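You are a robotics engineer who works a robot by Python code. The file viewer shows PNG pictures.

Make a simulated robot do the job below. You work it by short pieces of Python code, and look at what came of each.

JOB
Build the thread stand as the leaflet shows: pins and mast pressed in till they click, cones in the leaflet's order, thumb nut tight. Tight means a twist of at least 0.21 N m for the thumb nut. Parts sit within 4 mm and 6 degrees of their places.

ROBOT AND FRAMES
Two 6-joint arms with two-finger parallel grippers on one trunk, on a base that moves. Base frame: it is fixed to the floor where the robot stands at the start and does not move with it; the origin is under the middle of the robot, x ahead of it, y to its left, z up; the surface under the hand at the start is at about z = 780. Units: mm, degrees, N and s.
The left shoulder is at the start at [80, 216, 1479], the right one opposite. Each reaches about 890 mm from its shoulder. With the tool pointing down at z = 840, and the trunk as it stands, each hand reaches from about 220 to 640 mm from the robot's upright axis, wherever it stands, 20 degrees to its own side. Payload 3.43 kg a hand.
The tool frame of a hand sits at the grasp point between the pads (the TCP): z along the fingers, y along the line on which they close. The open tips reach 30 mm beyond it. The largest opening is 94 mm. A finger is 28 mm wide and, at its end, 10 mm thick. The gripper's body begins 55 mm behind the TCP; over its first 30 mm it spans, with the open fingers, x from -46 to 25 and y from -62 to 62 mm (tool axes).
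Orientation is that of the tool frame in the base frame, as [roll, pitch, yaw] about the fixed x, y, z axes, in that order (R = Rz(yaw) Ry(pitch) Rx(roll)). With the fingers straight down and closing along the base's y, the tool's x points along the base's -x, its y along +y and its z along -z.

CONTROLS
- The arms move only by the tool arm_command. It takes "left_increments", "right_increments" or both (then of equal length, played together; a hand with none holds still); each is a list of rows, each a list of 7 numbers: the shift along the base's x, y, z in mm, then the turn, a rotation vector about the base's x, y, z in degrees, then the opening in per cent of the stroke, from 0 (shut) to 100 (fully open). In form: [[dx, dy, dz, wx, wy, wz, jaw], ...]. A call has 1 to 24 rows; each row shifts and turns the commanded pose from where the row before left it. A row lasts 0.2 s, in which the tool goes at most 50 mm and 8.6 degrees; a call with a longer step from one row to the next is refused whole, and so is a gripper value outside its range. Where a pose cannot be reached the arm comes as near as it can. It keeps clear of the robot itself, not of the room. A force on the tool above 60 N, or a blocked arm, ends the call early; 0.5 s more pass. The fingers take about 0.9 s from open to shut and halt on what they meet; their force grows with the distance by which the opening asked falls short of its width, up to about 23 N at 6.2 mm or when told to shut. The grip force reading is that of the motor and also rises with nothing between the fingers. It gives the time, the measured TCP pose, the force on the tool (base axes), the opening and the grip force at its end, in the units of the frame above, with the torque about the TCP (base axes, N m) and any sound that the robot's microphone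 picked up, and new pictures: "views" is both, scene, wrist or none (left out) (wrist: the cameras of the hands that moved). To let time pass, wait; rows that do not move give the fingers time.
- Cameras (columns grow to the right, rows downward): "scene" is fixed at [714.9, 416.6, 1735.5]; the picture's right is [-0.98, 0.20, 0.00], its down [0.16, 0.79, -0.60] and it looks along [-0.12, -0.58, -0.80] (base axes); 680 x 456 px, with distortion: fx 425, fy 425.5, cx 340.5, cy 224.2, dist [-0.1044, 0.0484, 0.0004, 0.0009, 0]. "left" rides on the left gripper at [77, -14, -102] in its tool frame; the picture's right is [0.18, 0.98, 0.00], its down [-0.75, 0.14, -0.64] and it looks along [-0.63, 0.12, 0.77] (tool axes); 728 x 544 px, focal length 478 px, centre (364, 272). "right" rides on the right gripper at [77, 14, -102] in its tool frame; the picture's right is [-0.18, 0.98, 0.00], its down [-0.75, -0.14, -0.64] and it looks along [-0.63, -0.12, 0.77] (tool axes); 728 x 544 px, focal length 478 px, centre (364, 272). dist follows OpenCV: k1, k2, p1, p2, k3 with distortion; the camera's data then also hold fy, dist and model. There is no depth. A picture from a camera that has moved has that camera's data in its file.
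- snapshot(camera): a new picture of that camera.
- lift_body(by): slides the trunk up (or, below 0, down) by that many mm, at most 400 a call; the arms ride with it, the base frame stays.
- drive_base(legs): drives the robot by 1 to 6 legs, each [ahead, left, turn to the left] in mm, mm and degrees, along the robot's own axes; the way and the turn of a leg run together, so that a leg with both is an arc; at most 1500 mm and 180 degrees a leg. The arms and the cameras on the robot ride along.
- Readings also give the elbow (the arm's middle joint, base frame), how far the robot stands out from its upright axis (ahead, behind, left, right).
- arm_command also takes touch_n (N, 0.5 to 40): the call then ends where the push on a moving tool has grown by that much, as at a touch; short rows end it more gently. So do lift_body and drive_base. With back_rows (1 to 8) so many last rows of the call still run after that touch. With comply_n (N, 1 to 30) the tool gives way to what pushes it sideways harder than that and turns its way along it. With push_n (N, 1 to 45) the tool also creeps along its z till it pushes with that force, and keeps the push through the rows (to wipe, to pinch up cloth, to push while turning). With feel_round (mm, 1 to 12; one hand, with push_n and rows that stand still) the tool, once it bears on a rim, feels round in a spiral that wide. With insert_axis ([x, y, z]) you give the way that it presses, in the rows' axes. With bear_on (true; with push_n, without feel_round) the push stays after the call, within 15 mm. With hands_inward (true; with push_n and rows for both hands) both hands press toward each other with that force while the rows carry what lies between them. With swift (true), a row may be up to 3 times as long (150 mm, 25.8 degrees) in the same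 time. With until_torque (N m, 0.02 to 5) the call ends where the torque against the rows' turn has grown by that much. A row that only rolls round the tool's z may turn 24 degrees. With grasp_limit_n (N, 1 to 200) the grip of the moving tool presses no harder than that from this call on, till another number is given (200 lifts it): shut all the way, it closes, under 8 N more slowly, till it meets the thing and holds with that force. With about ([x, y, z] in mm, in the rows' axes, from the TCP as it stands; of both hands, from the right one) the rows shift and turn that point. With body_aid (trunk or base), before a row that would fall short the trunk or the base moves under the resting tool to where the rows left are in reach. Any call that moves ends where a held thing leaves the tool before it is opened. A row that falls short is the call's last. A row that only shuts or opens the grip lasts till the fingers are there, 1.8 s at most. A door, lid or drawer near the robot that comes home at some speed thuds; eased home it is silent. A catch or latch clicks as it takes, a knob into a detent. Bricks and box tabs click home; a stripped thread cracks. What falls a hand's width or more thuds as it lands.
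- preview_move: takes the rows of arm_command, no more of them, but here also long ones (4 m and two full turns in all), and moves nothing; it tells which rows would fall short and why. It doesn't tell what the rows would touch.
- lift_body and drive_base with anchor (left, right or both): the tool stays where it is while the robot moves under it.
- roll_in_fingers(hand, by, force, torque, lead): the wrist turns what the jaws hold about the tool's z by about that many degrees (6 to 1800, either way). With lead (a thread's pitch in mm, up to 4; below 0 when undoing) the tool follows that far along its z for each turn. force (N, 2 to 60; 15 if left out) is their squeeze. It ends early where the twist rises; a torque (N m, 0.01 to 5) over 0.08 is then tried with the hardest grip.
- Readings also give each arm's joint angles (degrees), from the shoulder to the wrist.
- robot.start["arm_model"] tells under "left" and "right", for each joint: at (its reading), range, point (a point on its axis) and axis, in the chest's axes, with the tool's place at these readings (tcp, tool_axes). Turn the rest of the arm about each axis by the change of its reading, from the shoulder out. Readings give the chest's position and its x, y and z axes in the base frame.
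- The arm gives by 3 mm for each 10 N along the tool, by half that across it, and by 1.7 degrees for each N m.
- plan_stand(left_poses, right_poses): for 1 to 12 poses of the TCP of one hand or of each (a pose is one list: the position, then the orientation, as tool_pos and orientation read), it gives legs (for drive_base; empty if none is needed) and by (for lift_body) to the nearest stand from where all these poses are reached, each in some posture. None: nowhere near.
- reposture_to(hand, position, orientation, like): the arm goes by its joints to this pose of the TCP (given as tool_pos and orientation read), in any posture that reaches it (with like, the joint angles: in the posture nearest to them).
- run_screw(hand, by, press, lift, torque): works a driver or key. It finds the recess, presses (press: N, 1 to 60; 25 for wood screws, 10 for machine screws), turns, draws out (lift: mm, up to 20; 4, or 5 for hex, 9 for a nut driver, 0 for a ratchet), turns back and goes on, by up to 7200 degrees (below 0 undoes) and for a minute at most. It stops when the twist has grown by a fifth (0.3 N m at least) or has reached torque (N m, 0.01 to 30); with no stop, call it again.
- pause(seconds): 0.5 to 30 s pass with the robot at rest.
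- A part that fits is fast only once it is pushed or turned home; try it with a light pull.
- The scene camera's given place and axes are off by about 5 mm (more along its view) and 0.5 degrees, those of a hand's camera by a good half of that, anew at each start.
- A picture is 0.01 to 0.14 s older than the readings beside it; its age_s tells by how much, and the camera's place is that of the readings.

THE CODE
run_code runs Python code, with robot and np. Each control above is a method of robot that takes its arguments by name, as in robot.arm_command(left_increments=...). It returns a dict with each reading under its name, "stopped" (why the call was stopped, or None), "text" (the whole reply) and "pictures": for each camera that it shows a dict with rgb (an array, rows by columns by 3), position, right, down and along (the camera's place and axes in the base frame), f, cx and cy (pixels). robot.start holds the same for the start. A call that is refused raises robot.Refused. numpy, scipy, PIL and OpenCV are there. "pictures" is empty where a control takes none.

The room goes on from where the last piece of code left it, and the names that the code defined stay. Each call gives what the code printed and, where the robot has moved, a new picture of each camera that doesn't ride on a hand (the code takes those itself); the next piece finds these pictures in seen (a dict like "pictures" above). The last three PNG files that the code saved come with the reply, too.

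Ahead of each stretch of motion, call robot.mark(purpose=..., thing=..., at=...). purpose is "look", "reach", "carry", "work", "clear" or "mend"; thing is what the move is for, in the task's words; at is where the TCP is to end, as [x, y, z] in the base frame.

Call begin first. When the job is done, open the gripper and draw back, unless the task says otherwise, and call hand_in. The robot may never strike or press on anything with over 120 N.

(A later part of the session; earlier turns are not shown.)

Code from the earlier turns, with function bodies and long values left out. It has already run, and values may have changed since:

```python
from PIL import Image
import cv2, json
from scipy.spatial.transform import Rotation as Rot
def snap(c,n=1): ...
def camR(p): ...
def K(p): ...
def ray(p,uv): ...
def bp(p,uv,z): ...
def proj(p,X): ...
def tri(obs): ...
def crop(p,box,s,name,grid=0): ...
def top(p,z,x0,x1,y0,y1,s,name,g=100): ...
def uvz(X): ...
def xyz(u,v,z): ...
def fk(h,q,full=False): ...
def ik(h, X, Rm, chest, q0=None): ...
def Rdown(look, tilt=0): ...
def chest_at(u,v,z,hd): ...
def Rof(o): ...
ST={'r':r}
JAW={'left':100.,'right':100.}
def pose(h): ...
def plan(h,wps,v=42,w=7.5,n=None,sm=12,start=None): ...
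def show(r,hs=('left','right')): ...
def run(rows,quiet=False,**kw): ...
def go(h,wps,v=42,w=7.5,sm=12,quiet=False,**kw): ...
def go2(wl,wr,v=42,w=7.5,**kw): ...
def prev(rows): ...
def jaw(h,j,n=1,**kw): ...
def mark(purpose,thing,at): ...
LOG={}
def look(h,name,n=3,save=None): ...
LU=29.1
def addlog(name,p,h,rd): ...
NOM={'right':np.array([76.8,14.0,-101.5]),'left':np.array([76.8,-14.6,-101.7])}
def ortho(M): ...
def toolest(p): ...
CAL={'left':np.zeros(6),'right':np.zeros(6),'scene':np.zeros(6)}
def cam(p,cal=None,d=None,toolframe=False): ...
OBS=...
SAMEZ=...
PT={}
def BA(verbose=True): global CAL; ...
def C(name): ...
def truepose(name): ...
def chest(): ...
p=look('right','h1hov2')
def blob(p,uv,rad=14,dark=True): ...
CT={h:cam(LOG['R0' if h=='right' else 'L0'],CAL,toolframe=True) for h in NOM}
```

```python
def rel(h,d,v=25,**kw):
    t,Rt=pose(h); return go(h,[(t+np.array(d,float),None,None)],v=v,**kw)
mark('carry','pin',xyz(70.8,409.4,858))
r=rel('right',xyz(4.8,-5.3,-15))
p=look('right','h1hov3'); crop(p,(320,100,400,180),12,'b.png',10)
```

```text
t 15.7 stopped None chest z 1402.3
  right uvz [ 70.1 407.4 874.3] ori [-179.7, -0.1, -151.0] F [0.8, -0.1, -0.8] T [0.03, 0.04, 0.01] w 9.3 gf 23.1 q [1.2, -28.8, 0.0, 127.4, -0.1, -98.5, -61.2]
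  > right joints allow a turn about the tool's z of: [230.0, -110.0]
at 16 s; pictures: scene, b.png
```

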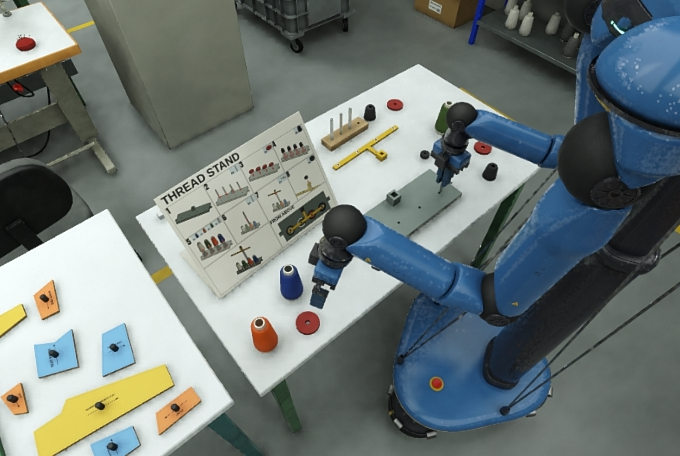

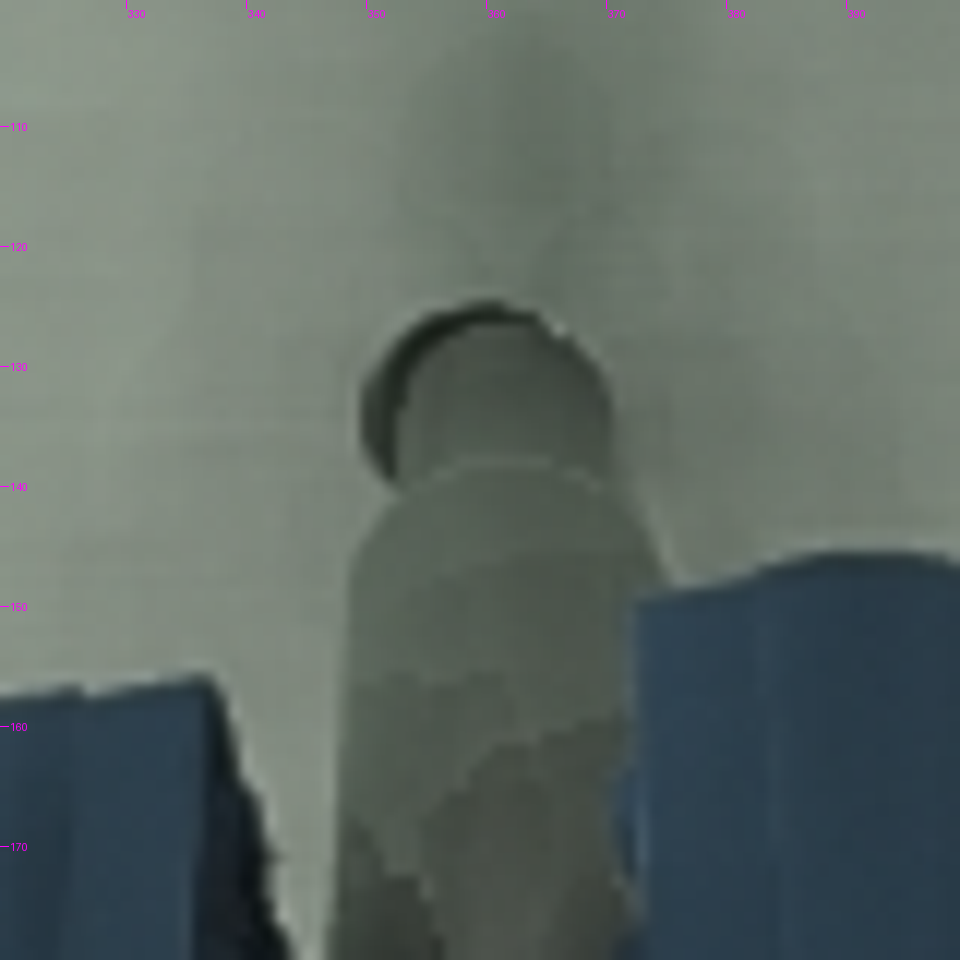

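```python
def row(d,j,w=(0,0,0)): return [*map(float,d),*map(float,w),float(j)]
mark('work','pin',xyz(70.8,409.4,856))
r=run({'right':[row(xyz(0.6,0.9,-0.5),0),row([0,0,-3],0),row([0,0,-4],0),row([0,0,-4],0)]},touch_n=5)
p=look('right','h1in'); crop(p,(320,100,400,180),12,'b.png',10)
```

```text
t 17.0 stopped None chest z 1402.3
  right uvz [ 71.3 407.7 861.4] ori [-179.9, 0.2, -151.1] F [1.6, 0.2, 1.5] T [0.03, -0.14, 0.01] w 9.3 gf 22.7 q [1.0, -28.6, 0.0, 125.3, 0.0, -96.4, -61.1]
  > right joints allow a turn about the tool's z of: [230.0, -110.0]
at 17 s; pictures: scene, b.png
```

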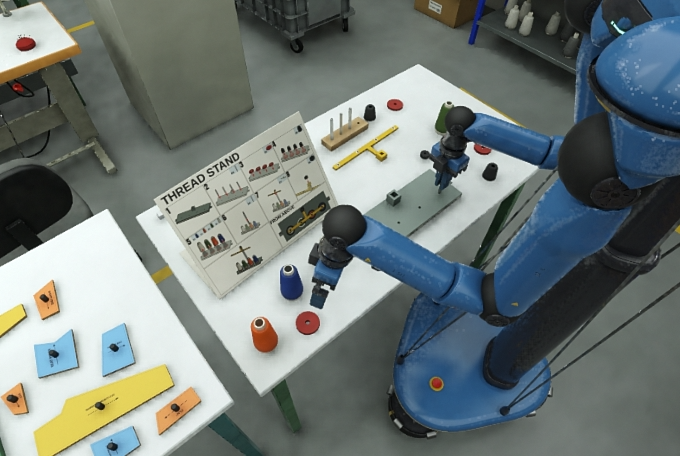

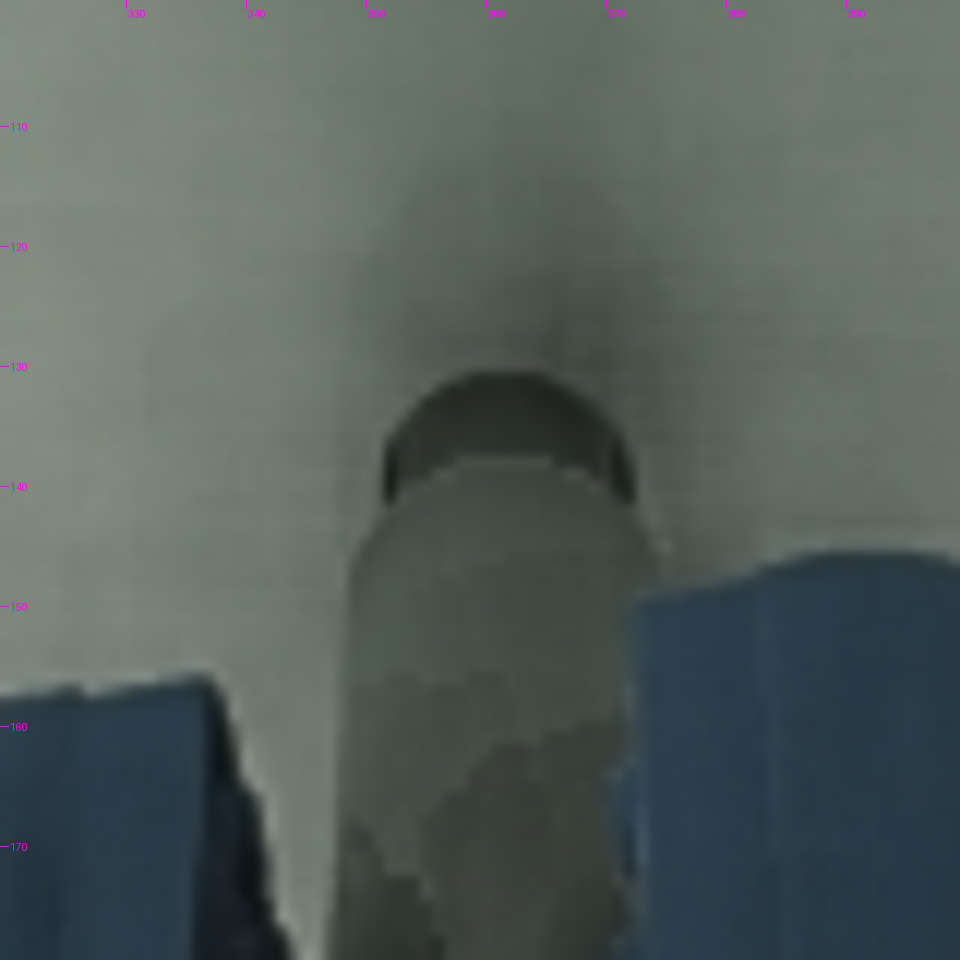

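```python
r=run({'right':[row([0,0,0],0)]*6},push_n=25)
p=look('right','h1press',save='r.png'); crop(p,(320,100,400,180),12,'b.png',10)
```

```text
t 18.6 stopped None chest z 1403.7
  right uvz [ 71.9 408.5 852.4] ori [-179.6, -0.1, -151.0] F [0.2, -0.7, 20.5] T [-0.02, 0.02, -0.01] w 9.5 gf 22.6 q [0.8, -28.4, 0.0, 123.3, -0.2, -94.5, -60.9]
  > right joints allow a turn about the tool's z of: [230.0, -110.0]
  > heard: snap
at 19 s; pictures: scene, r.png, b.png
```

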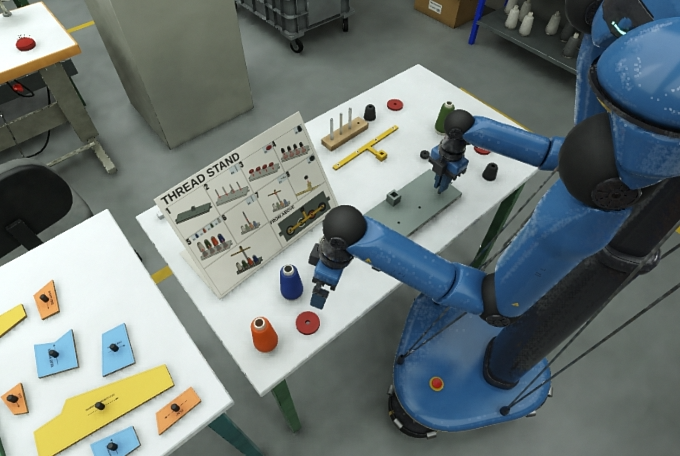

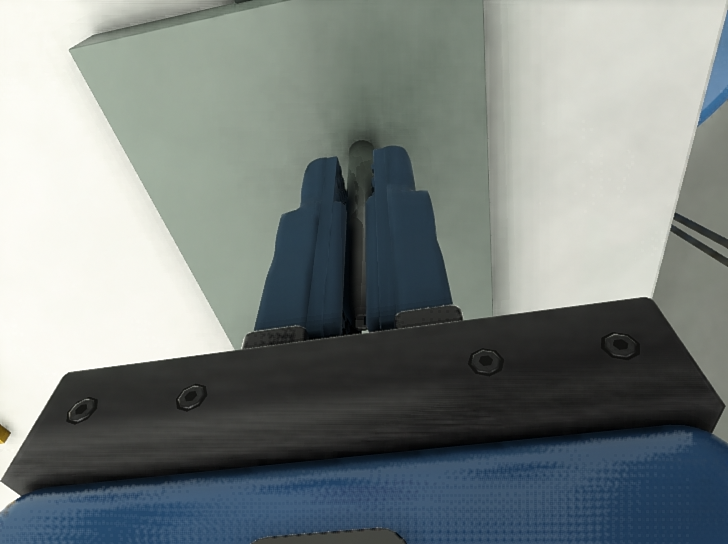

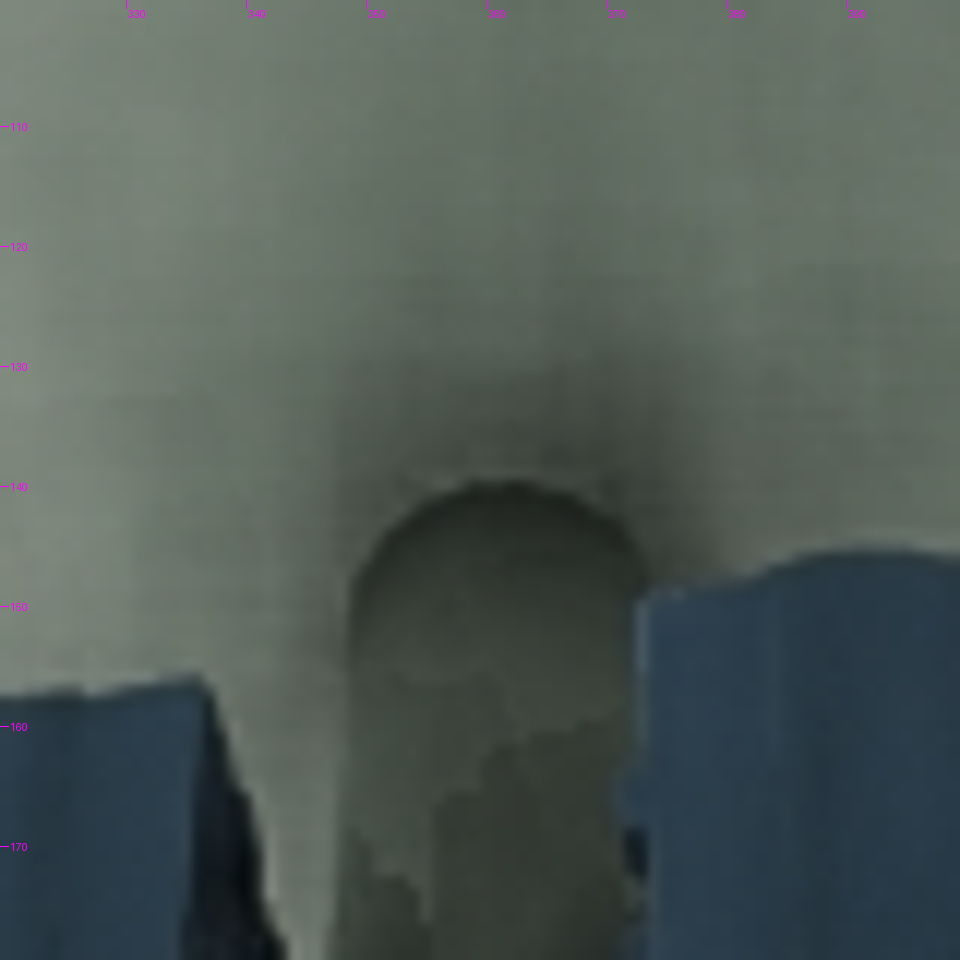

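```python
r=run({'right':[row([0,0,2],0),row([0,0,1.5],0)]})
```

```text
t 19.1 stopped None chest z 1403.6
  right uvz [ 71.9 408.7 852.4] ori [-179.7, 0.0, -151.0] F [2.3, -0.5, 9.5] T [-0.05, -0.02, 0.0] w 9.2 gf 23.2 q [0.8, -28.4, 0.0, 123.3, -0.1, -94.7, -60.9]
  > right joints allow a turn about the tool's z of: [230.0, -110.0]
at 19 s; pictures: scene
```

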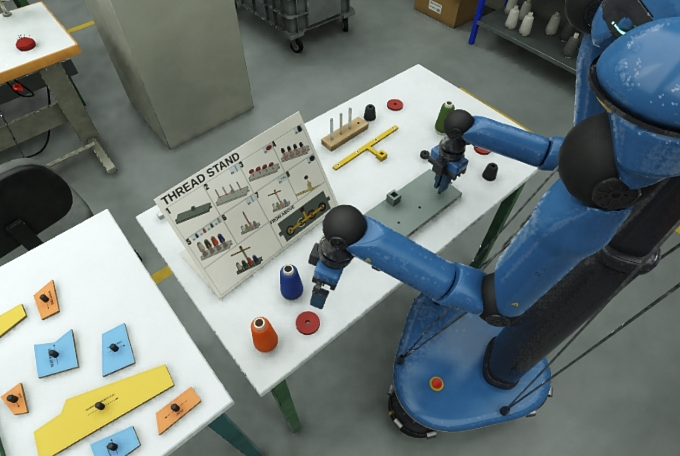

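```python
r=run({'right':[row([0,0,2.5],0),row([0,0,2],0)]})
ok=r['right_contact_force'][2]<-2.5 and r['right_tool_pos'][2]<854.5
print('holds',ok)
if ok:
    mark('clear','pin',xyz(71.8,408.6,925))
    r=jaw('right',26,quiet=True); t=pose('right')[0]
    look('right','h1rel')
    mark('reach','pin',xyz(90.6,789.1,857))
    r=go('right',[(t+[0,0,72],Rdown(LU),30),(xyz(88,740,935),None,32),(xyz(90.4,789.1,922),None,32)])
    p=look('right','pin2pre',save='r.png')
    print(proj(cam(p),[PT['pin2'],PT['pin3']]))
```

```text
t 19.9 stopped None chest z 1402.1
  right uvz [ 71.7 408.9 852.5] ori [-179.9, 0.3, -150.9] F [3.3, 1.1, 0.6] T [0.1, -0.15, 0.01] w 9.2 gf 23.1 q [1.4, -28.5, 0.0, 123.4, 0.2, -94.7, -61.4]
  > right joints allow a turn about the tool's z of: [230.0, -110.0]
holds False
at 20 s; pictures: scene
```

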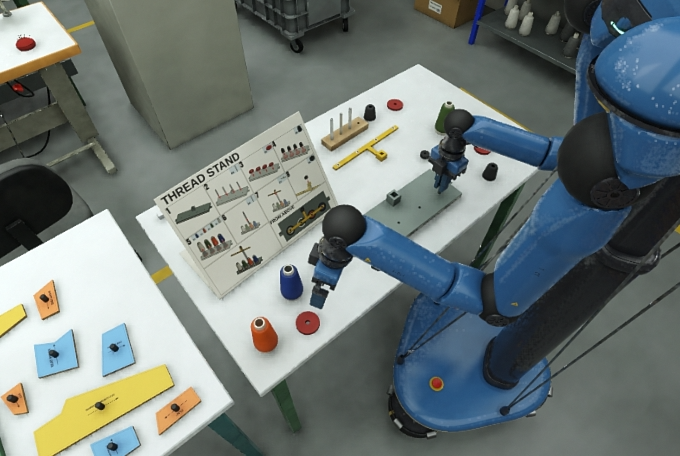

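```python
r=run({'right':[row([0,0,2],0)]})
ok=r['right_contact_force'][2]<-2.5 and r['right_tool_pos'][2]<854.5
print('holds',ok)
if ok:
    mark('clear','pin',xyz(71.8,408.6,925))
    r=jaw('right',26); t=pose('right')[0]
    look('right','h1rel')
    mark('reach','pin',xyz(90.6,789.1,857))
    r=go('right',[(t+[0,0,72],Rdown(LU),30),(xyz(88,740,935),None,32),(xyz(90.4,789.1,922),None,32)])
    p=look('right','pin2pre',save='r.png')
    print(proj(cam(p),[PT['pin2'],PT['pin3']]))
```

```text
t 20.3 stopped None chest z 1402.6
  right uvz [ 71.7 408.7 852.5] ori [-179.9, 0.2, -150.9] F [2.5, 1.6, -4.1] T [0.02, -0.19, -0.01] w 9.2 gf 23.4 q [1.1, -28.6, 0.0, 123.5, 0.1, -94.6, -61.2]
  > right joints allow a turn about the tool's z of: [230.0, -110.0]
holds True
t 21.6 stopped None chest z 1403.0
  right uvz [ 71.7 408.9 852.3] ori [-179.9, 0.2, -150.9] F [0.2, 0.2, 0.7] T [0.01, 0.02, 0.02] w 24.3 gf 0.0 q [1.1, -28.5, 0.0, 123.3, 0.2, -94.6, -61.2]
  > right joints allow a turn about the tool's z of: [230.0, -110.0]
t 24.7 stopped None chest z 1403.1
  right uvz [ 88.3 787.9 921.5] ori [179.7, -0.3, -151.0] F [0.2, -0.3, 0.7] T [0.05, 0.02, 0.01] w 30.2 gf 0.0 q [18.9, 33.2, 0.0, 64.5, -0.3, -98.1, -79.0]
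  > right joints allow a turn about the tool's z of: [250.0, -90.0]
[[364.  190.7]
 [384.5 277. ]]
at 25 s; pictures: scene, r.png
```

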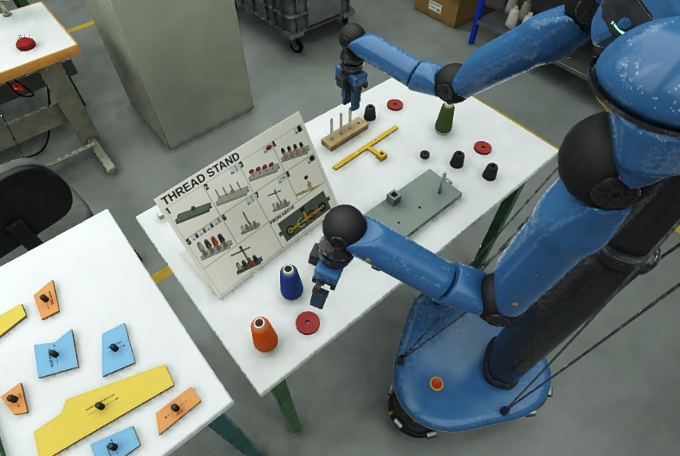

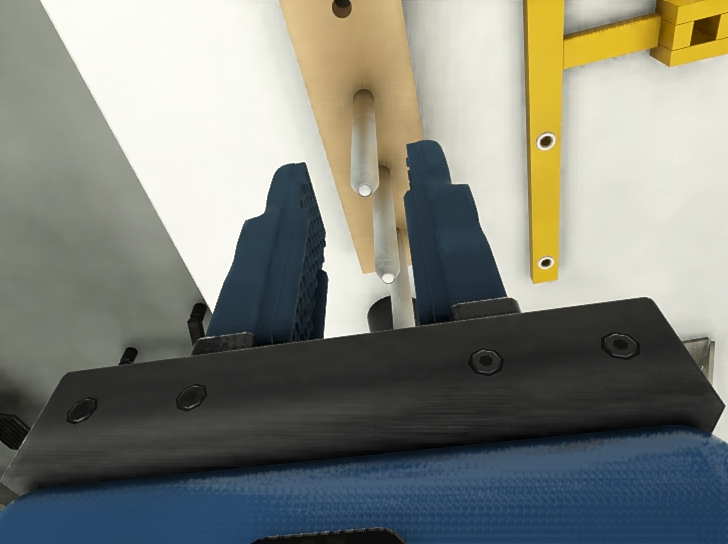

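```python
CMD={}
def meas(h): return np.array(ST['r'][h+'_tool_pos'],float), Rof(ST['r'][h+'_orientation'])
def pose(h): return CMD[h] if h in CMD else meas(h)
def run(rows,quiet=False,**kw):
    N=len(next(iter(rows.values())))
    k=int(np.ceil(N/24)); step=int(np.ceil(N/k))
    for i in range(0,N,step):
        old={h:pose(h) for h in rows}
        r=robot.arm_command(**{h+'_increments':x[i:i+step] for h,x in rows.items()},**kw); ST['r']=r
        short='out of reach' in r['text']
        for h,x in rows.items():
            a=np.array(x[i:i+step]); JAW[h]=a[-1][6]; t,Rt=old[h]; t=t+a[:,:3].sum(0)
            for w in a[:,3:6]: Rt=Rot.from_rotvec(np.radians(w)).as_matrix()@Rt
            tm,Rm=meas(h)
            if r['stopped'] or short or any(q in kw for q in('push_n','comply_n','about')) or np.linalg.norm(t-tm)>3.5: CMD[h]=(tm,Rm)
            else: CMD[h]=(.65*t+.35*tm,ortho(.65*Rt+.35*Rm))
        if r['stopped'] or short: break
    if not quiet or r['stopped'] or short: show(r,list(rows))
    return r
def look(h,name,n=3,save=None):
    p=snap(h,n); p['tool']=meas(h); p['hand']=h; p['chest']=chest(); p['width']=ST['r'][h+'_gripper_width']; LOG[name]=p
    if save: Image.fromarray(p['rgb']).save(save)
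    return p
def show(r,hs=('left','right')):
    print('t',r['clock'],'stopped',r['stopped'],'chest z',r['chest position'][2])
    for h in hs:
        print(' ',h,'uvz',uvz(r[h+'_tool_pos']),'ori',r[h+'_orientation'],'F',r[h+'_contact_force'],'T',r[h+'_torque'],'w',r[h+'_gripper_width'],'gf',r[h+'_finger_force'],'q',r[h+'_joint angles'])
    known=('clock','left_','right_','trunk travel','robot x','stands out','chest ','left joints allow','right joints allow')
    for l in r['text'].split('\n'):
        if not l.startswith(known): print('  >',l)
def pintop(p,X):
    uv=proj(cam(p),X); g=cv2.GaussianBlur(p['rgb'].astype(float).mean(2),(0,0),2.5); u0,v0=np.round(uv).astype(int)
    w=g[v0-8:v0+9,u0-7:u0+8]; j,i=np.unravel_index(w.argmax(),w.shape); u1,v1=u0-7+i,v0-8+j
    w=p['rgb'].astype(float).mean(2)[v1-8:v1+9,u1-8:u1+9]; m=(w>g[v1,u1]-22).astype(np.uint8)
    n,lab=cv2.connectedComponents(m,connectivity=4); ys,xs=np.nonzero(lab==lab[8,8])
    return np.array([u1-8+xs.mean(),v1-8+ys.mean()]),len(xs),uv
def tiprel(p,uv,z):
    c=cam(p); return bp(c,uv,z)-toolest(p)[0]
def grab_pin(name,X):
    p=LOG[name]; uv,n,pr=pintop(p,X); d=tiprel(p,uv,882.8); print('pin top',uv,n,pr,uvz(d))
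    assert np.linalg.norm(d[:2])<5 and 40<n<200
    t,Rt=pose('right'); tgt=t+d*[1,1,0]; tgt[2]=857
    go('right',[(tgt+[0,0,35],Rdown(LU),28),(tgt,None,24)],v=28,quiet=True)
    r=jaw('right',0); assert 8<r['right_gripper_width']<11
    return tgt
def carry_pin(hole):
    t=pose('right')[0]; hov=hole+[0,0,895-hole[2]]
    mark('carry','pin',hole+[0,0,853-hole[2]])
    dv=(t-hov)*[1,1,0]; dv/=np.linalg.norm(dv)
    return go('right',[(t+[0,0,30],Rdown(LU),0,20),(t+[0,0,58],None,0),(hov+[0,0,18]+45*dv,None,0),(hov,None,0)],sm=10)
H={i:xyz(71.5+85*(i-1),408.8,793) for i in (1,2,3,4)}
grab_pin('pin2pre',PT['pin2'])
look('right','pin2grip')
carry_pin(H[2])
p=look('right','h2hov',save='r.png'); crop(p,(320,80,400,180),10,'b.png',10)
print(proj(cam(p),H[2]))
```

```text
pin top [364.3 190.3] 95 [364.  190.7] [  3.1   0.  -38.2]
t 27.2 stopped None chest z 1403.1
  right uvz [ 91.7 789.1 859. ] ori [-179.7, 0.0, -150.9] F [-0.5, 0.2, 0.1] T [0.03, 0.02, 0.0] w 9.4 gf 22.9 q [18.5, 34.1, 0.0, 51.8, -0.1, -85.6, -78.6]
t 30.3 stopped None chest z 1403.1
  right uvz [154.6 407.3 896.9] ori [179.9, 0.0, -150.9] F [0.2, 0.3, 0.2] T [-0.03, 0.03, -0.03] w 9.0 gf 23.6 q [-17.7, -19.1, 0.0, 125.3, 0.0, -106.3, -42.4]
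[360.4 113.4]
at 30 s; pictures: scene, r.png, b.png
```

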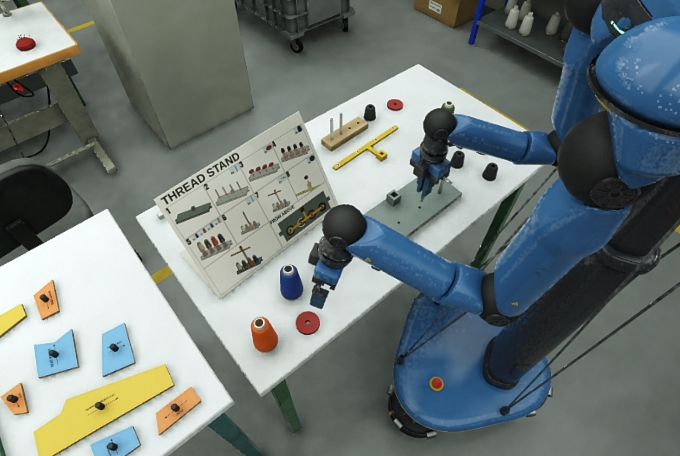

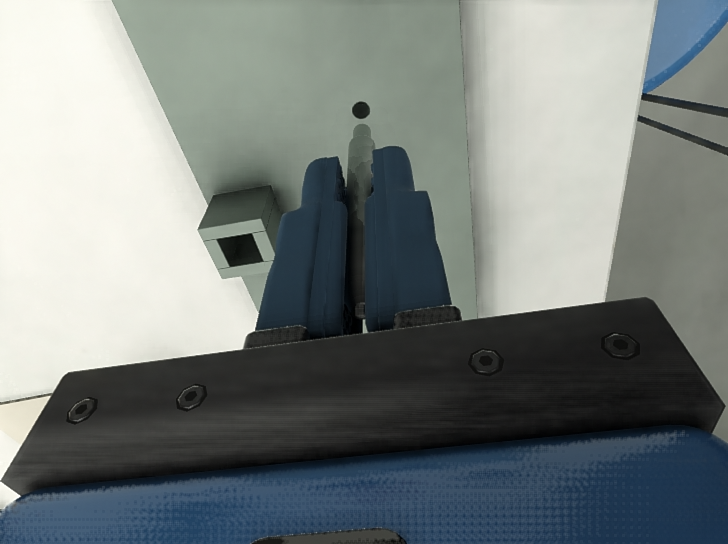

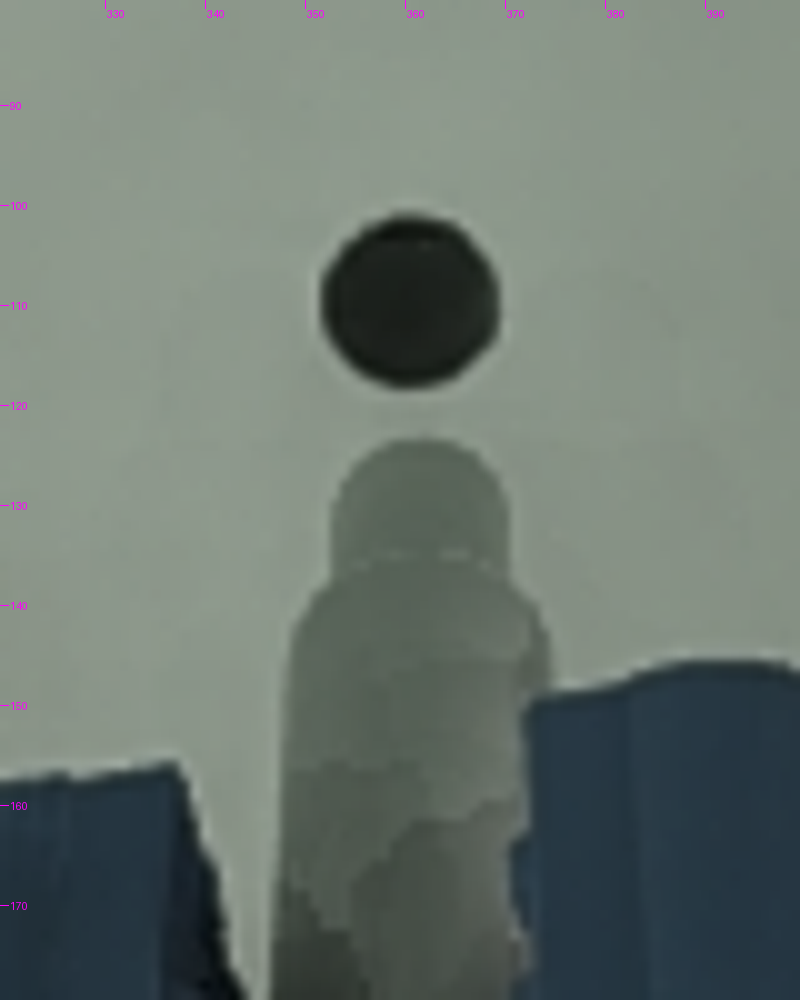

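```python
def pin_offset(name,hole,tipuv,gz):
    p=LOG[name]; huv,dia=blob(p,proj(cam(p),hole)); t,Rt=toolest(p)
    Xh=bp(cam(p),huv,793.2)-t; Xt=Rt@bp(CT['right'],tipuv,gz-781.3)
    print('hole px',np.array(huv),round(dia,1),'hole',uvz(Xh+t),'tip',uvz(Xt),'offset',uvz(Xh-Xt)); return Xh-Xt
def insert_pin(d,hole):
    mark('work','pin',hole+[0,0,853-hole[2]])
    dz=d[2]
    r=run({'right':[row([d[0]*.8,d[1]*.8,(dz+4)*.6],0),row([d[0]*.2,d[1]*.2,(dz+4)*.4],0)]},quiet=True)
    r=run({'right':[row([0,0,-3],0),row([0,0,-4],0),row([0,0,-4],0)]},touch_n=5)
    return r
def press_pin():
    r=run({'right':[row([0,0,0],0)]*6},push_n=25); snapd='snap' in r['text']; z=r['right_tool_pos'][2]
    if not snapd: return False
    up=r['right_contact_force'][2]*.33+3
    r=run({'right':[row([0,0,up*.6],0),row([0,0,up*.4],0)]})
    if r['right_contact_force'][2]>-2.5 and r['right_tool_pos'][2]<z+2: r=run({'right':[row([0,0,2],0)]})
    return r['right_contact_force'][2]<-2.5 and r['right_tool_pos'][2]<z+2.2
gz=toolest(LOG['pin2grip'])[0][2]; print(gz)
d=pin_offset('h2hov',H[2],(361.5,131.9),gz)
r=insert_pin(d,H[2])
p=look('right','h2in'); crop(p,(320,100,400,180),10,'b.png',10)
if not r['stopped']: print('holds',press_pin())
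```

```text
858.6864157249316
hole px [360.6 110. ] 17.5 hole [154.9 408.4 793.2] tip [ -0.6   0.5 -77.4] offset [  0.9   0.7 -25.6]
t 32.3 stopped stopped in row 3 (right hand): the force on the tool changed by as much as was asked; the commanded pose now lies on the row's line, as far along as the tool got chest z 1403.0
  right uvz [159.3 408.4 869. ] ori [179.7, -0.2, -150.9] F [-1.0, 0.3, -0.4] T [0.02, 0.08, -0.03] w 9.0 gf 22.9 q [-17.8, -19.0, 0.0, 120.3, 0.0, -101.5, -42.3]
  > stopped in row 3 (right hand): the force on the tool changed by as much as was asked; the commanded pose now lies on the row's line, as far along as the tool got
at 32 s; pictures: scene, b.png
```

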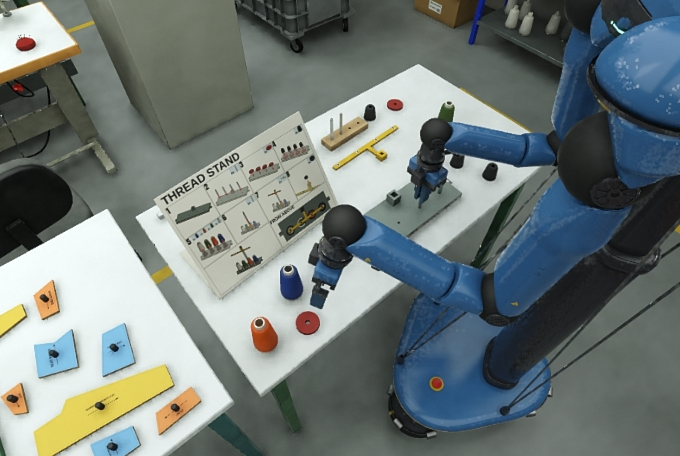

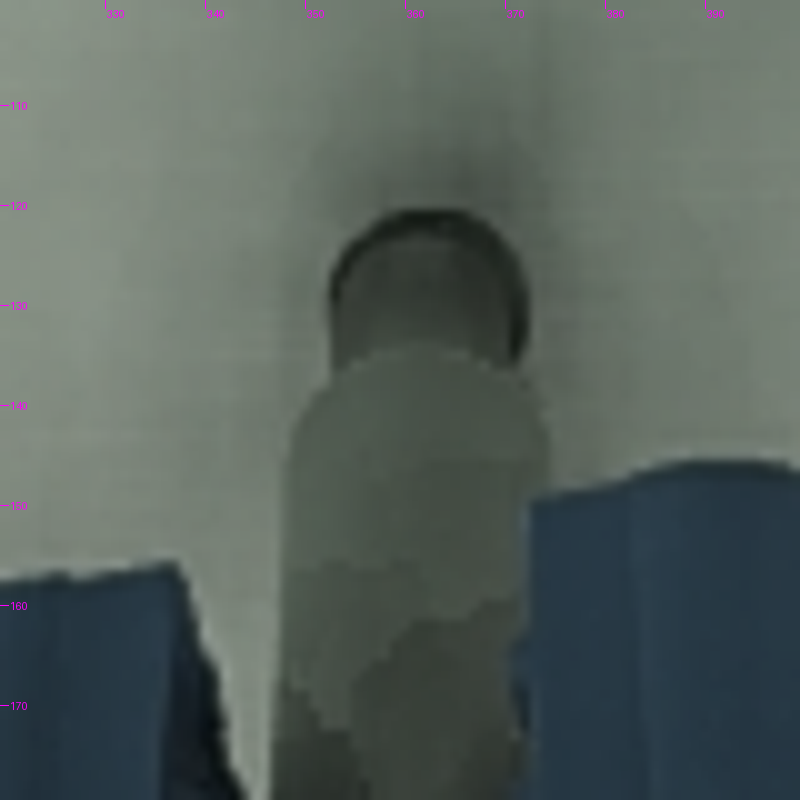

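```python
print(uvz(toolest(LOG['h2in'])[0]),uvz(toolest(LOG['h2hov'])[0]),ST['r']['robot x, y, heading'],ST['r']['chest position'])
r=run({'right':[row(xyz(-0.8,-0.4,0.3),0),row([0,0,-3],0),row([0,0,-4],0)]},touch_n=5)
p=look('right','h2in2'); crop(p,(320,100,400,180),10,'b.png',10)
if not r['stopped']: print('holds',press_pin())
```

```text
[158.1 408.7 869.1] [154.6 407.3 896.2] [154.0, 0.6, -31.1] [152.3, -0.1, 1403.0]
t 33.5 stopped stopped in row 3 (right hand): the force on the tool changed by as much as was asked; the commanded pose now lies on the row's line, as far along as the tool got chest z 1403.0
  right uvz [159.3 408.2 869.2] ori [180.0, 0.0, -150.9] F [-0.2, -0.4, 0.1] T [0.0, 0.01, 0.0] w 9.0 gf 22.7 q [-17.9, -19.2, 0.0, 120.4, 0.0, -101.3, -42.2]
  > stopped in row 3 (right hand): the force on the tool changed by as much as was asked; the commanded pose now lies on the row's line, as far along as the tool got
at 33 s; pictures: scene, b.png
```

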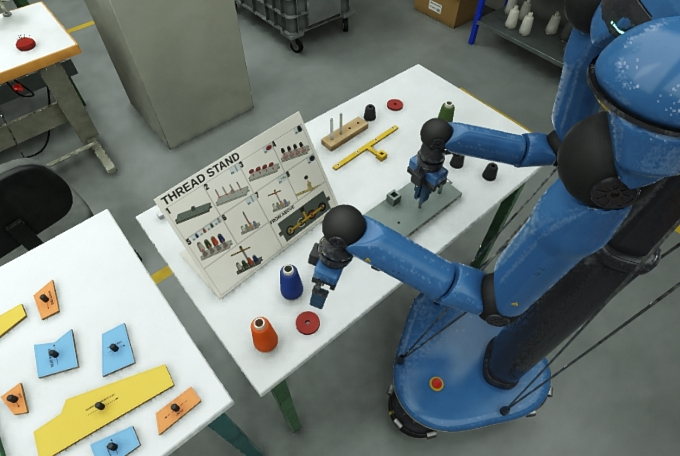

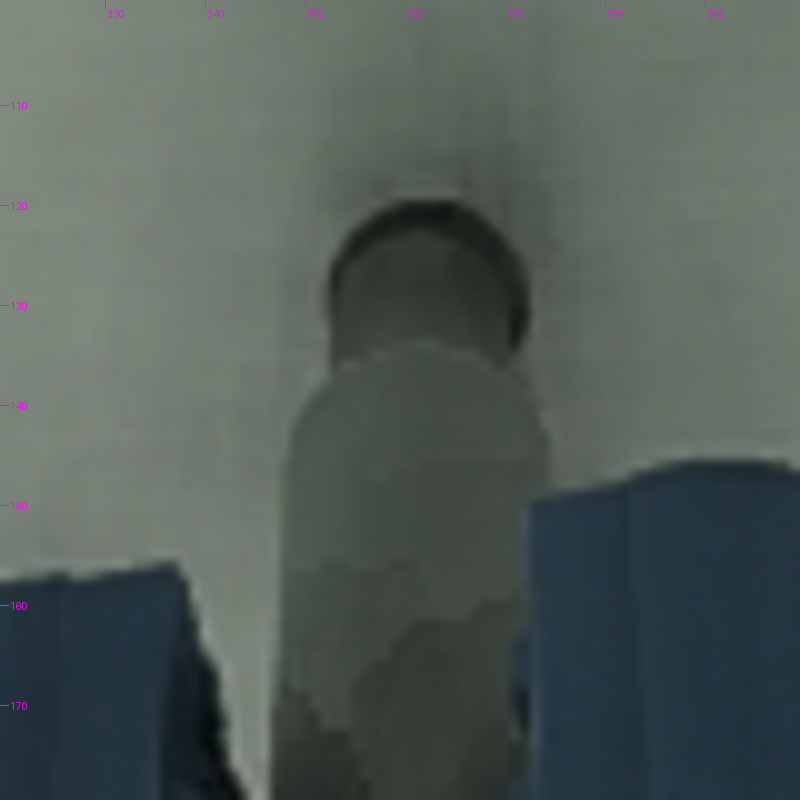

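```python
r=run({'right':[row(xyz(-1.3,-0.4,1.0),0)]})
p=look('right','h2in3'); crop(p,(320,100,400,180),10,'a.png',10)
r=run({'right':[row([0,0,0],0)]*4},push_n=25,feel_round=2)
p=look('right','h2in4'); crop(p,(320,100,400,180),10,'b.png',10)
```

```text
t 33.9 stopped None chest z 1403.0
  right uvz [157.2 408.1 868.6] ori [179.9, 0.0, -150.9] F [0.6, 0.2, -0.4] T [0.03, 0.01, 0.0] w 9.0 gf 22.6 q [-17.9, -19.3, 0.0, 120.6, 0.0, -101.3, -42.2]
t 39.2 stopped stopped in row 4 (right hand): it sank and bears again, or is held from two sides; the commanded pose is now the measured one chest z 1402.7
  right uvz [157.8 410.5 849.9] ori [179.5, -0.7, -150.9] F [-1.1, 3.0, -0.5] T [0.15, 0.04, -0.01] w 9.2 gf 22.8 q [-17.9, -18.9, 0.0, 116.9, -0.1, -98.8, -42.2]
  > the right tool went since the first touch: [0.6, -0.3, -10.8]
  > heard: snap
  > stopped in row 4 (right hand): it sank and bears again, or is held from two sides; the commanded pose is now the measured one
at 39 s; pictures: scene, a.png, b.png
```

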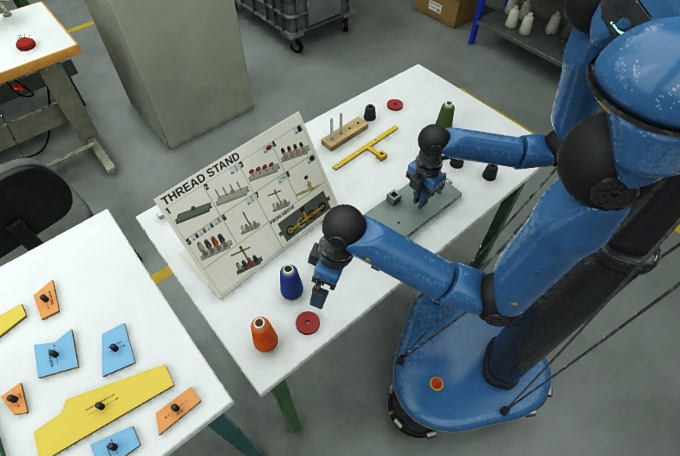

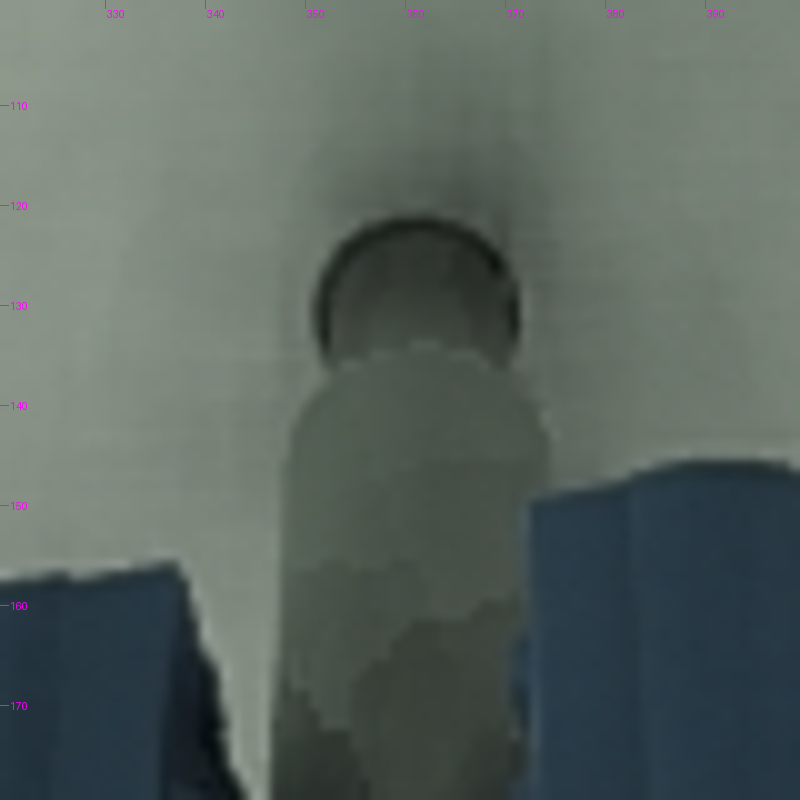

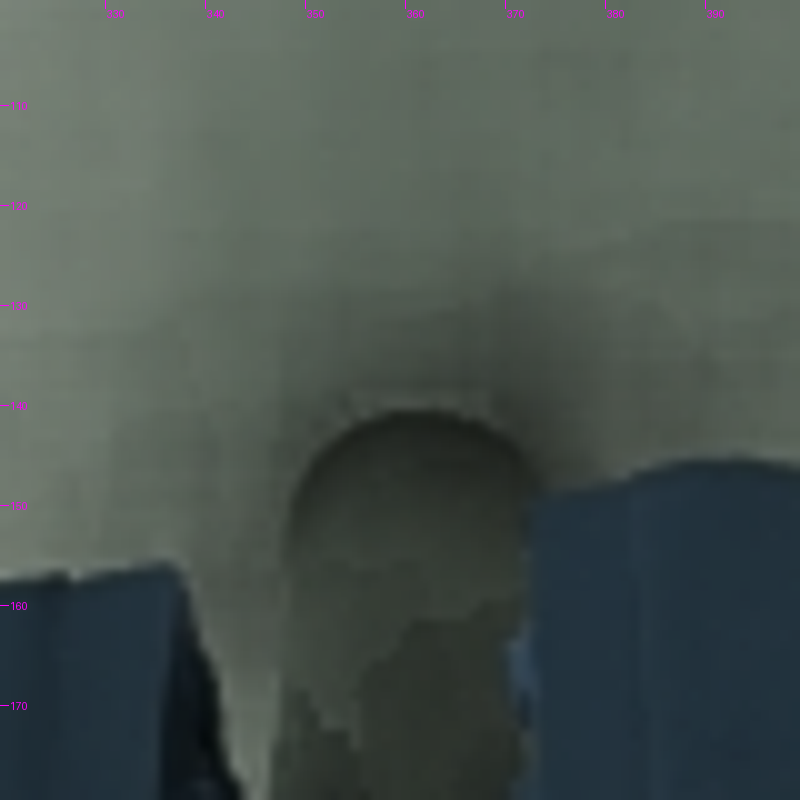

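```python
z=ST['r']['right_tool_pos'][2]
r=run({'right':[row([0,0,2.2],0)]})
if r['right_contact_force'][2]>-2.5 and r['right_tool_pos'][2]<z+1.5: r=run({'right':[row([0,0,1.5],0)]})
ok=r['right_contact_force'][2]<-2.5 and r['right_tool_pos'][2]<z+2.5; print('holds',ok)
def next_pin(X,name):
    t=pose('right')[0]; mark('clear','pin',[t[0],t[1],925])
    r=jaw('right',26,quiet=True); CMD.pop('right'); t=pose('right')[0]; print('released at',uvz(t))
    mark('reach','pin',[X[0],X[1],857]); e=np.array([X[0],X[1],922.]); dv=(t-e)*[1,1,0]; dv/=np.linalg.norm(dv)
    r=go('right',[(np.array([t[0],t[1],924]),Rdown(LU),30),(e+[0,0,12]+50*dv,None,32),(e,None,32)])
    return look('right',name)
if ok:
    next_pin(PT['pin3'],'pin3pre')
    grab_pin('pin3pre',PT['pin3']); look('right','pin3grip')
    carry_pin(H[3])
    p=look('right','h3hov',save='r.png'); crop(p,(320,80,400,180),10,'b.png',10)
```

```text
t 39.7 stopped None chest z 1402.7
  right uvz [157.7 410.3 850. ] ori [179.7, -0.7, -150.9] F [-0.5, 1.9, -8.8] T [0.1, -0.03, 0.03] w 9.2 gf 23.0 q [-18.1, -19.1, 0.0, 117.0, -0.2, -98.6, -42.0]
holds True
released at [157.7 410.  849.9]
t 44.2 stopped None chest z 1403.5
  right uvz [126.7 788.3 926.8] ori [179.8, -0.2, -150.9] F [0.2, 0.2, -0.2] T [0.03, -0.03, 0.03] w 29.3 gf 0.1 q [14.8, 34.9, 0.0, 62.6, -0.2, -97.8, -75.0]
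pin top [367.1 181.6] 91 [365.1 182.5] [  2.7  -1.1 -43. ]
t 46.1 stopped None chest z 1403.5
  right uvz [130.4 787.  856.1] ori [-179.9, 0.1, -150.9] F [-0.2, -0.4, -0.4] T [0.02, 0.02, -0.02] w 9.3 gf 22.6 q [14.7, 36.3, 0.0, 47.4, 0.1, -83.6, -74.8]
t 49.2 stopped None chest z 1403.6
  right uvz [244.5 409.5 892.7] ori [-179.9, 0.1, -150.9] F [-0.1, -0.4, -0.5] T [0.02, -0.02, -0.01] w 9.3 gf 22.7 q [-28.6, -7.5, 0.0, 114.8, 0.0, -107.2, -31.5]
at 49 s; pictures: scene, r.png, b.png
```

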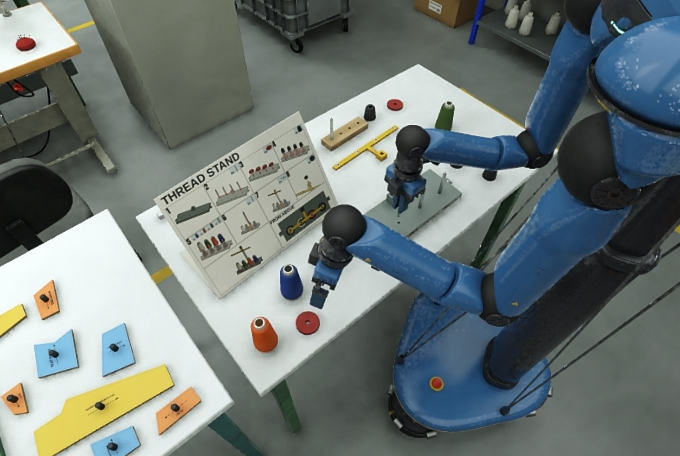

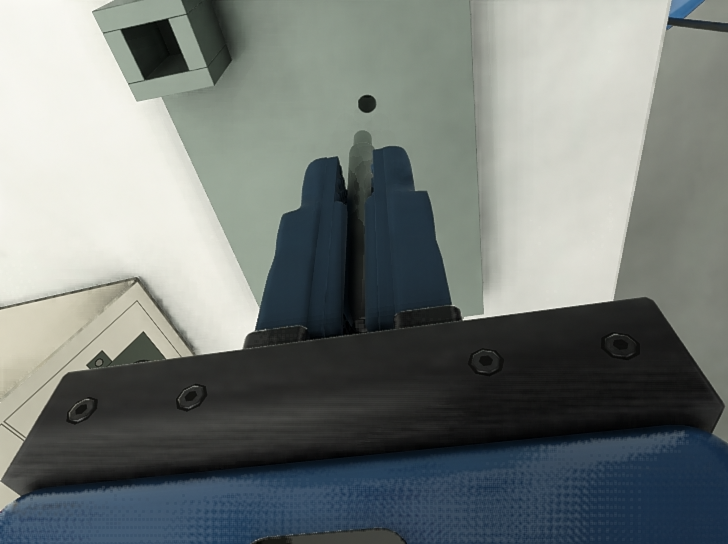

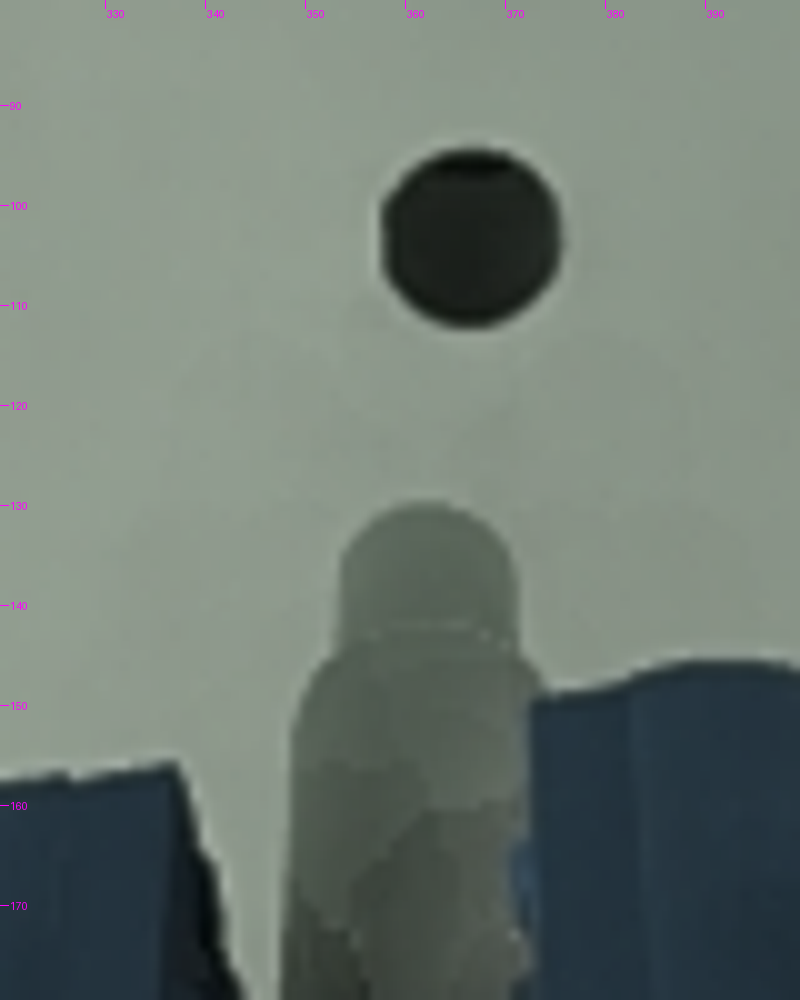

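```python
def pin_offset(name,hole,tipuv,gz):
    p=LOG[name]; huv,dia=blob(p,proj(cam(p),hole)); t,Rt=toolest(p)
    Xh=bp(cam(p),huv,793.2)-t; Xt=Rt@bp(CT['right'],tipuv,gz-782.7)
    print('hole px',np.array(huv),round(dia,1),'hole',uvz(Xh+t),'tip',uvz(Xt),'offset',uvz(Xh-Xt)); return Xh-Xt
gz=toolest(LOG['pin3grip'])[0][2]; print(gz)
d=pin_offset('h3hov',H[3],(362.2,138.5),gz)
r=run({'right':[row([d[0]*.8,d[1]*.8,(d[2]+4)*.6],0),row([d[0]*.2,d[1]*.2,(d[2]+4)*.4],0)]})
p=look('right','h3near'); crop(p,(320,100,400,180),10,'b.png',10)
```

```text
855.429346569601
hole px [366.6 103.3] 18.2 hole [240.7 407.7 793.2] tip [  0.2   0.5 -72.7] offset [ -3.6  -2.5 -26.5]
t 50.1 stopped None chest z 1403.6
  right uvz [240.1 405.8 872.2] ori [-179.9, 0.1, -150.9] F [0.3, -0.7, -0.2] T [-0.02, -0.01, 0.03] w 9.3 gf 23.1 q [-29.1, -8.8, 0.0, 112.2, 0.0, -103.3, -31.1]
at 50 s; pictures: scene, b.png
```

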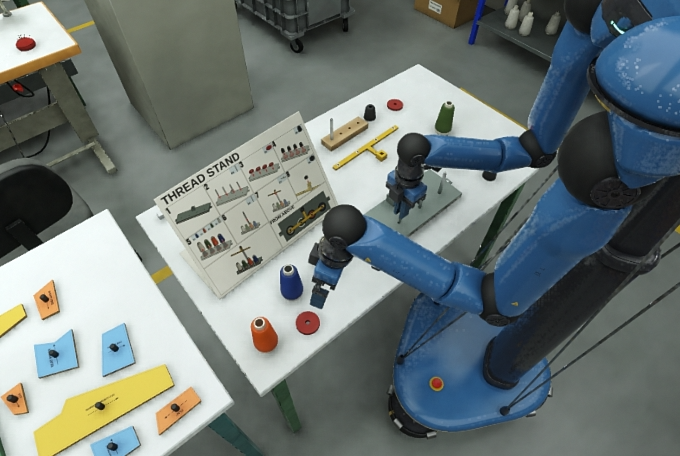

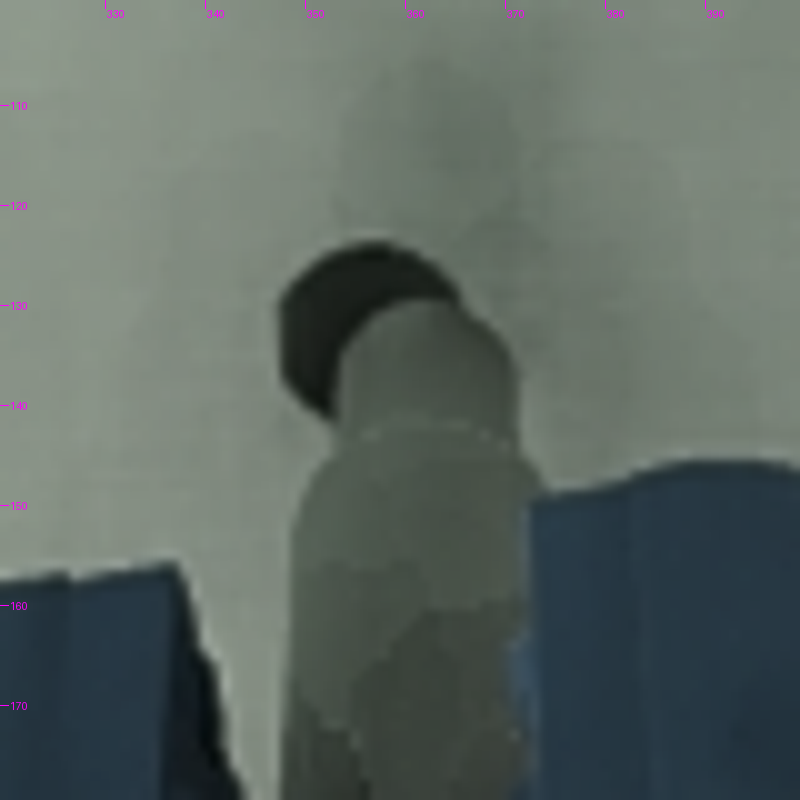

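```python
def near_offset(name,huv,tipuv,gz):
    p=LOG[name]; t,Rt=toolest(p); Xh=bp(cam(p),huv,793.2)-t; Xt=Rt@bp(CT['right'],tipuv,gz-782.7)
    print('hole',uvz(Xh+t),'offset',uvz(Xh-Xt),'cmd-meas',uvz(pose('right')[0]-t)); return Xh-Xt
d=near_offset('h3near',(356.9,133.2),(362.2,138.5),gz)
mark('work','pin',H[3]+[0,0,58])
r=run({'right':[row([d[0],d[1],-1.5],0),row([0,0,d[2]+1.5+1],0),row([0,0,-4],0),row([0,0,-4],0)]},touch_n=5)
p=look('right','h3in'); crop(p,(320,100,400,180),10,'b.png',10)
if not r['stopped']: print('holds',press_pin())
```

```text
hole [240.4 408.4 793.2] offset [ 0.1  2.2 -6.1] cmd-meas [ 0.5  0.9 -1.1]
t 51.2 stopped None chest z 1403.6
  right uvz [241.  408.8 859.2] ori [179.9, 0.2, -150.8] F [0.1, 2.5, 2.1] T [0.12, 0.05, -0.02] w 9.3 gf 23.0 q [-28.4, -8.8, 0.0, 109.9, 0.2, -101.0, -31.7]
t 52.8 stopped None chest z 1402.9
  right uvz [241.2 408.1 849.7] ori [179.9, 0.3, -151.0] F [-2.3, 2.2, 20.8] T [0.06, 0.1, -0.01] w 9.6 gf 22.9 q [-28.4, -8.6, 0.0, 107.9, 0.2, -99.3, -31.6]
  > heard: snap
t 53.4 stopped None chest z 1403.1
  right uvz [241.  407.9 849.9] ori [179.9, 0.2, -151.0] F [2.4, 0.7, -6.9] T [0.04, -0.13, 0.01] w 9.1 gf 22.9 q [-28.6, -8.9, 0.0, 108.5, 0.2, -99.4, -31.4]
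holds True
at 53 s; pictures: scene, b.png
```

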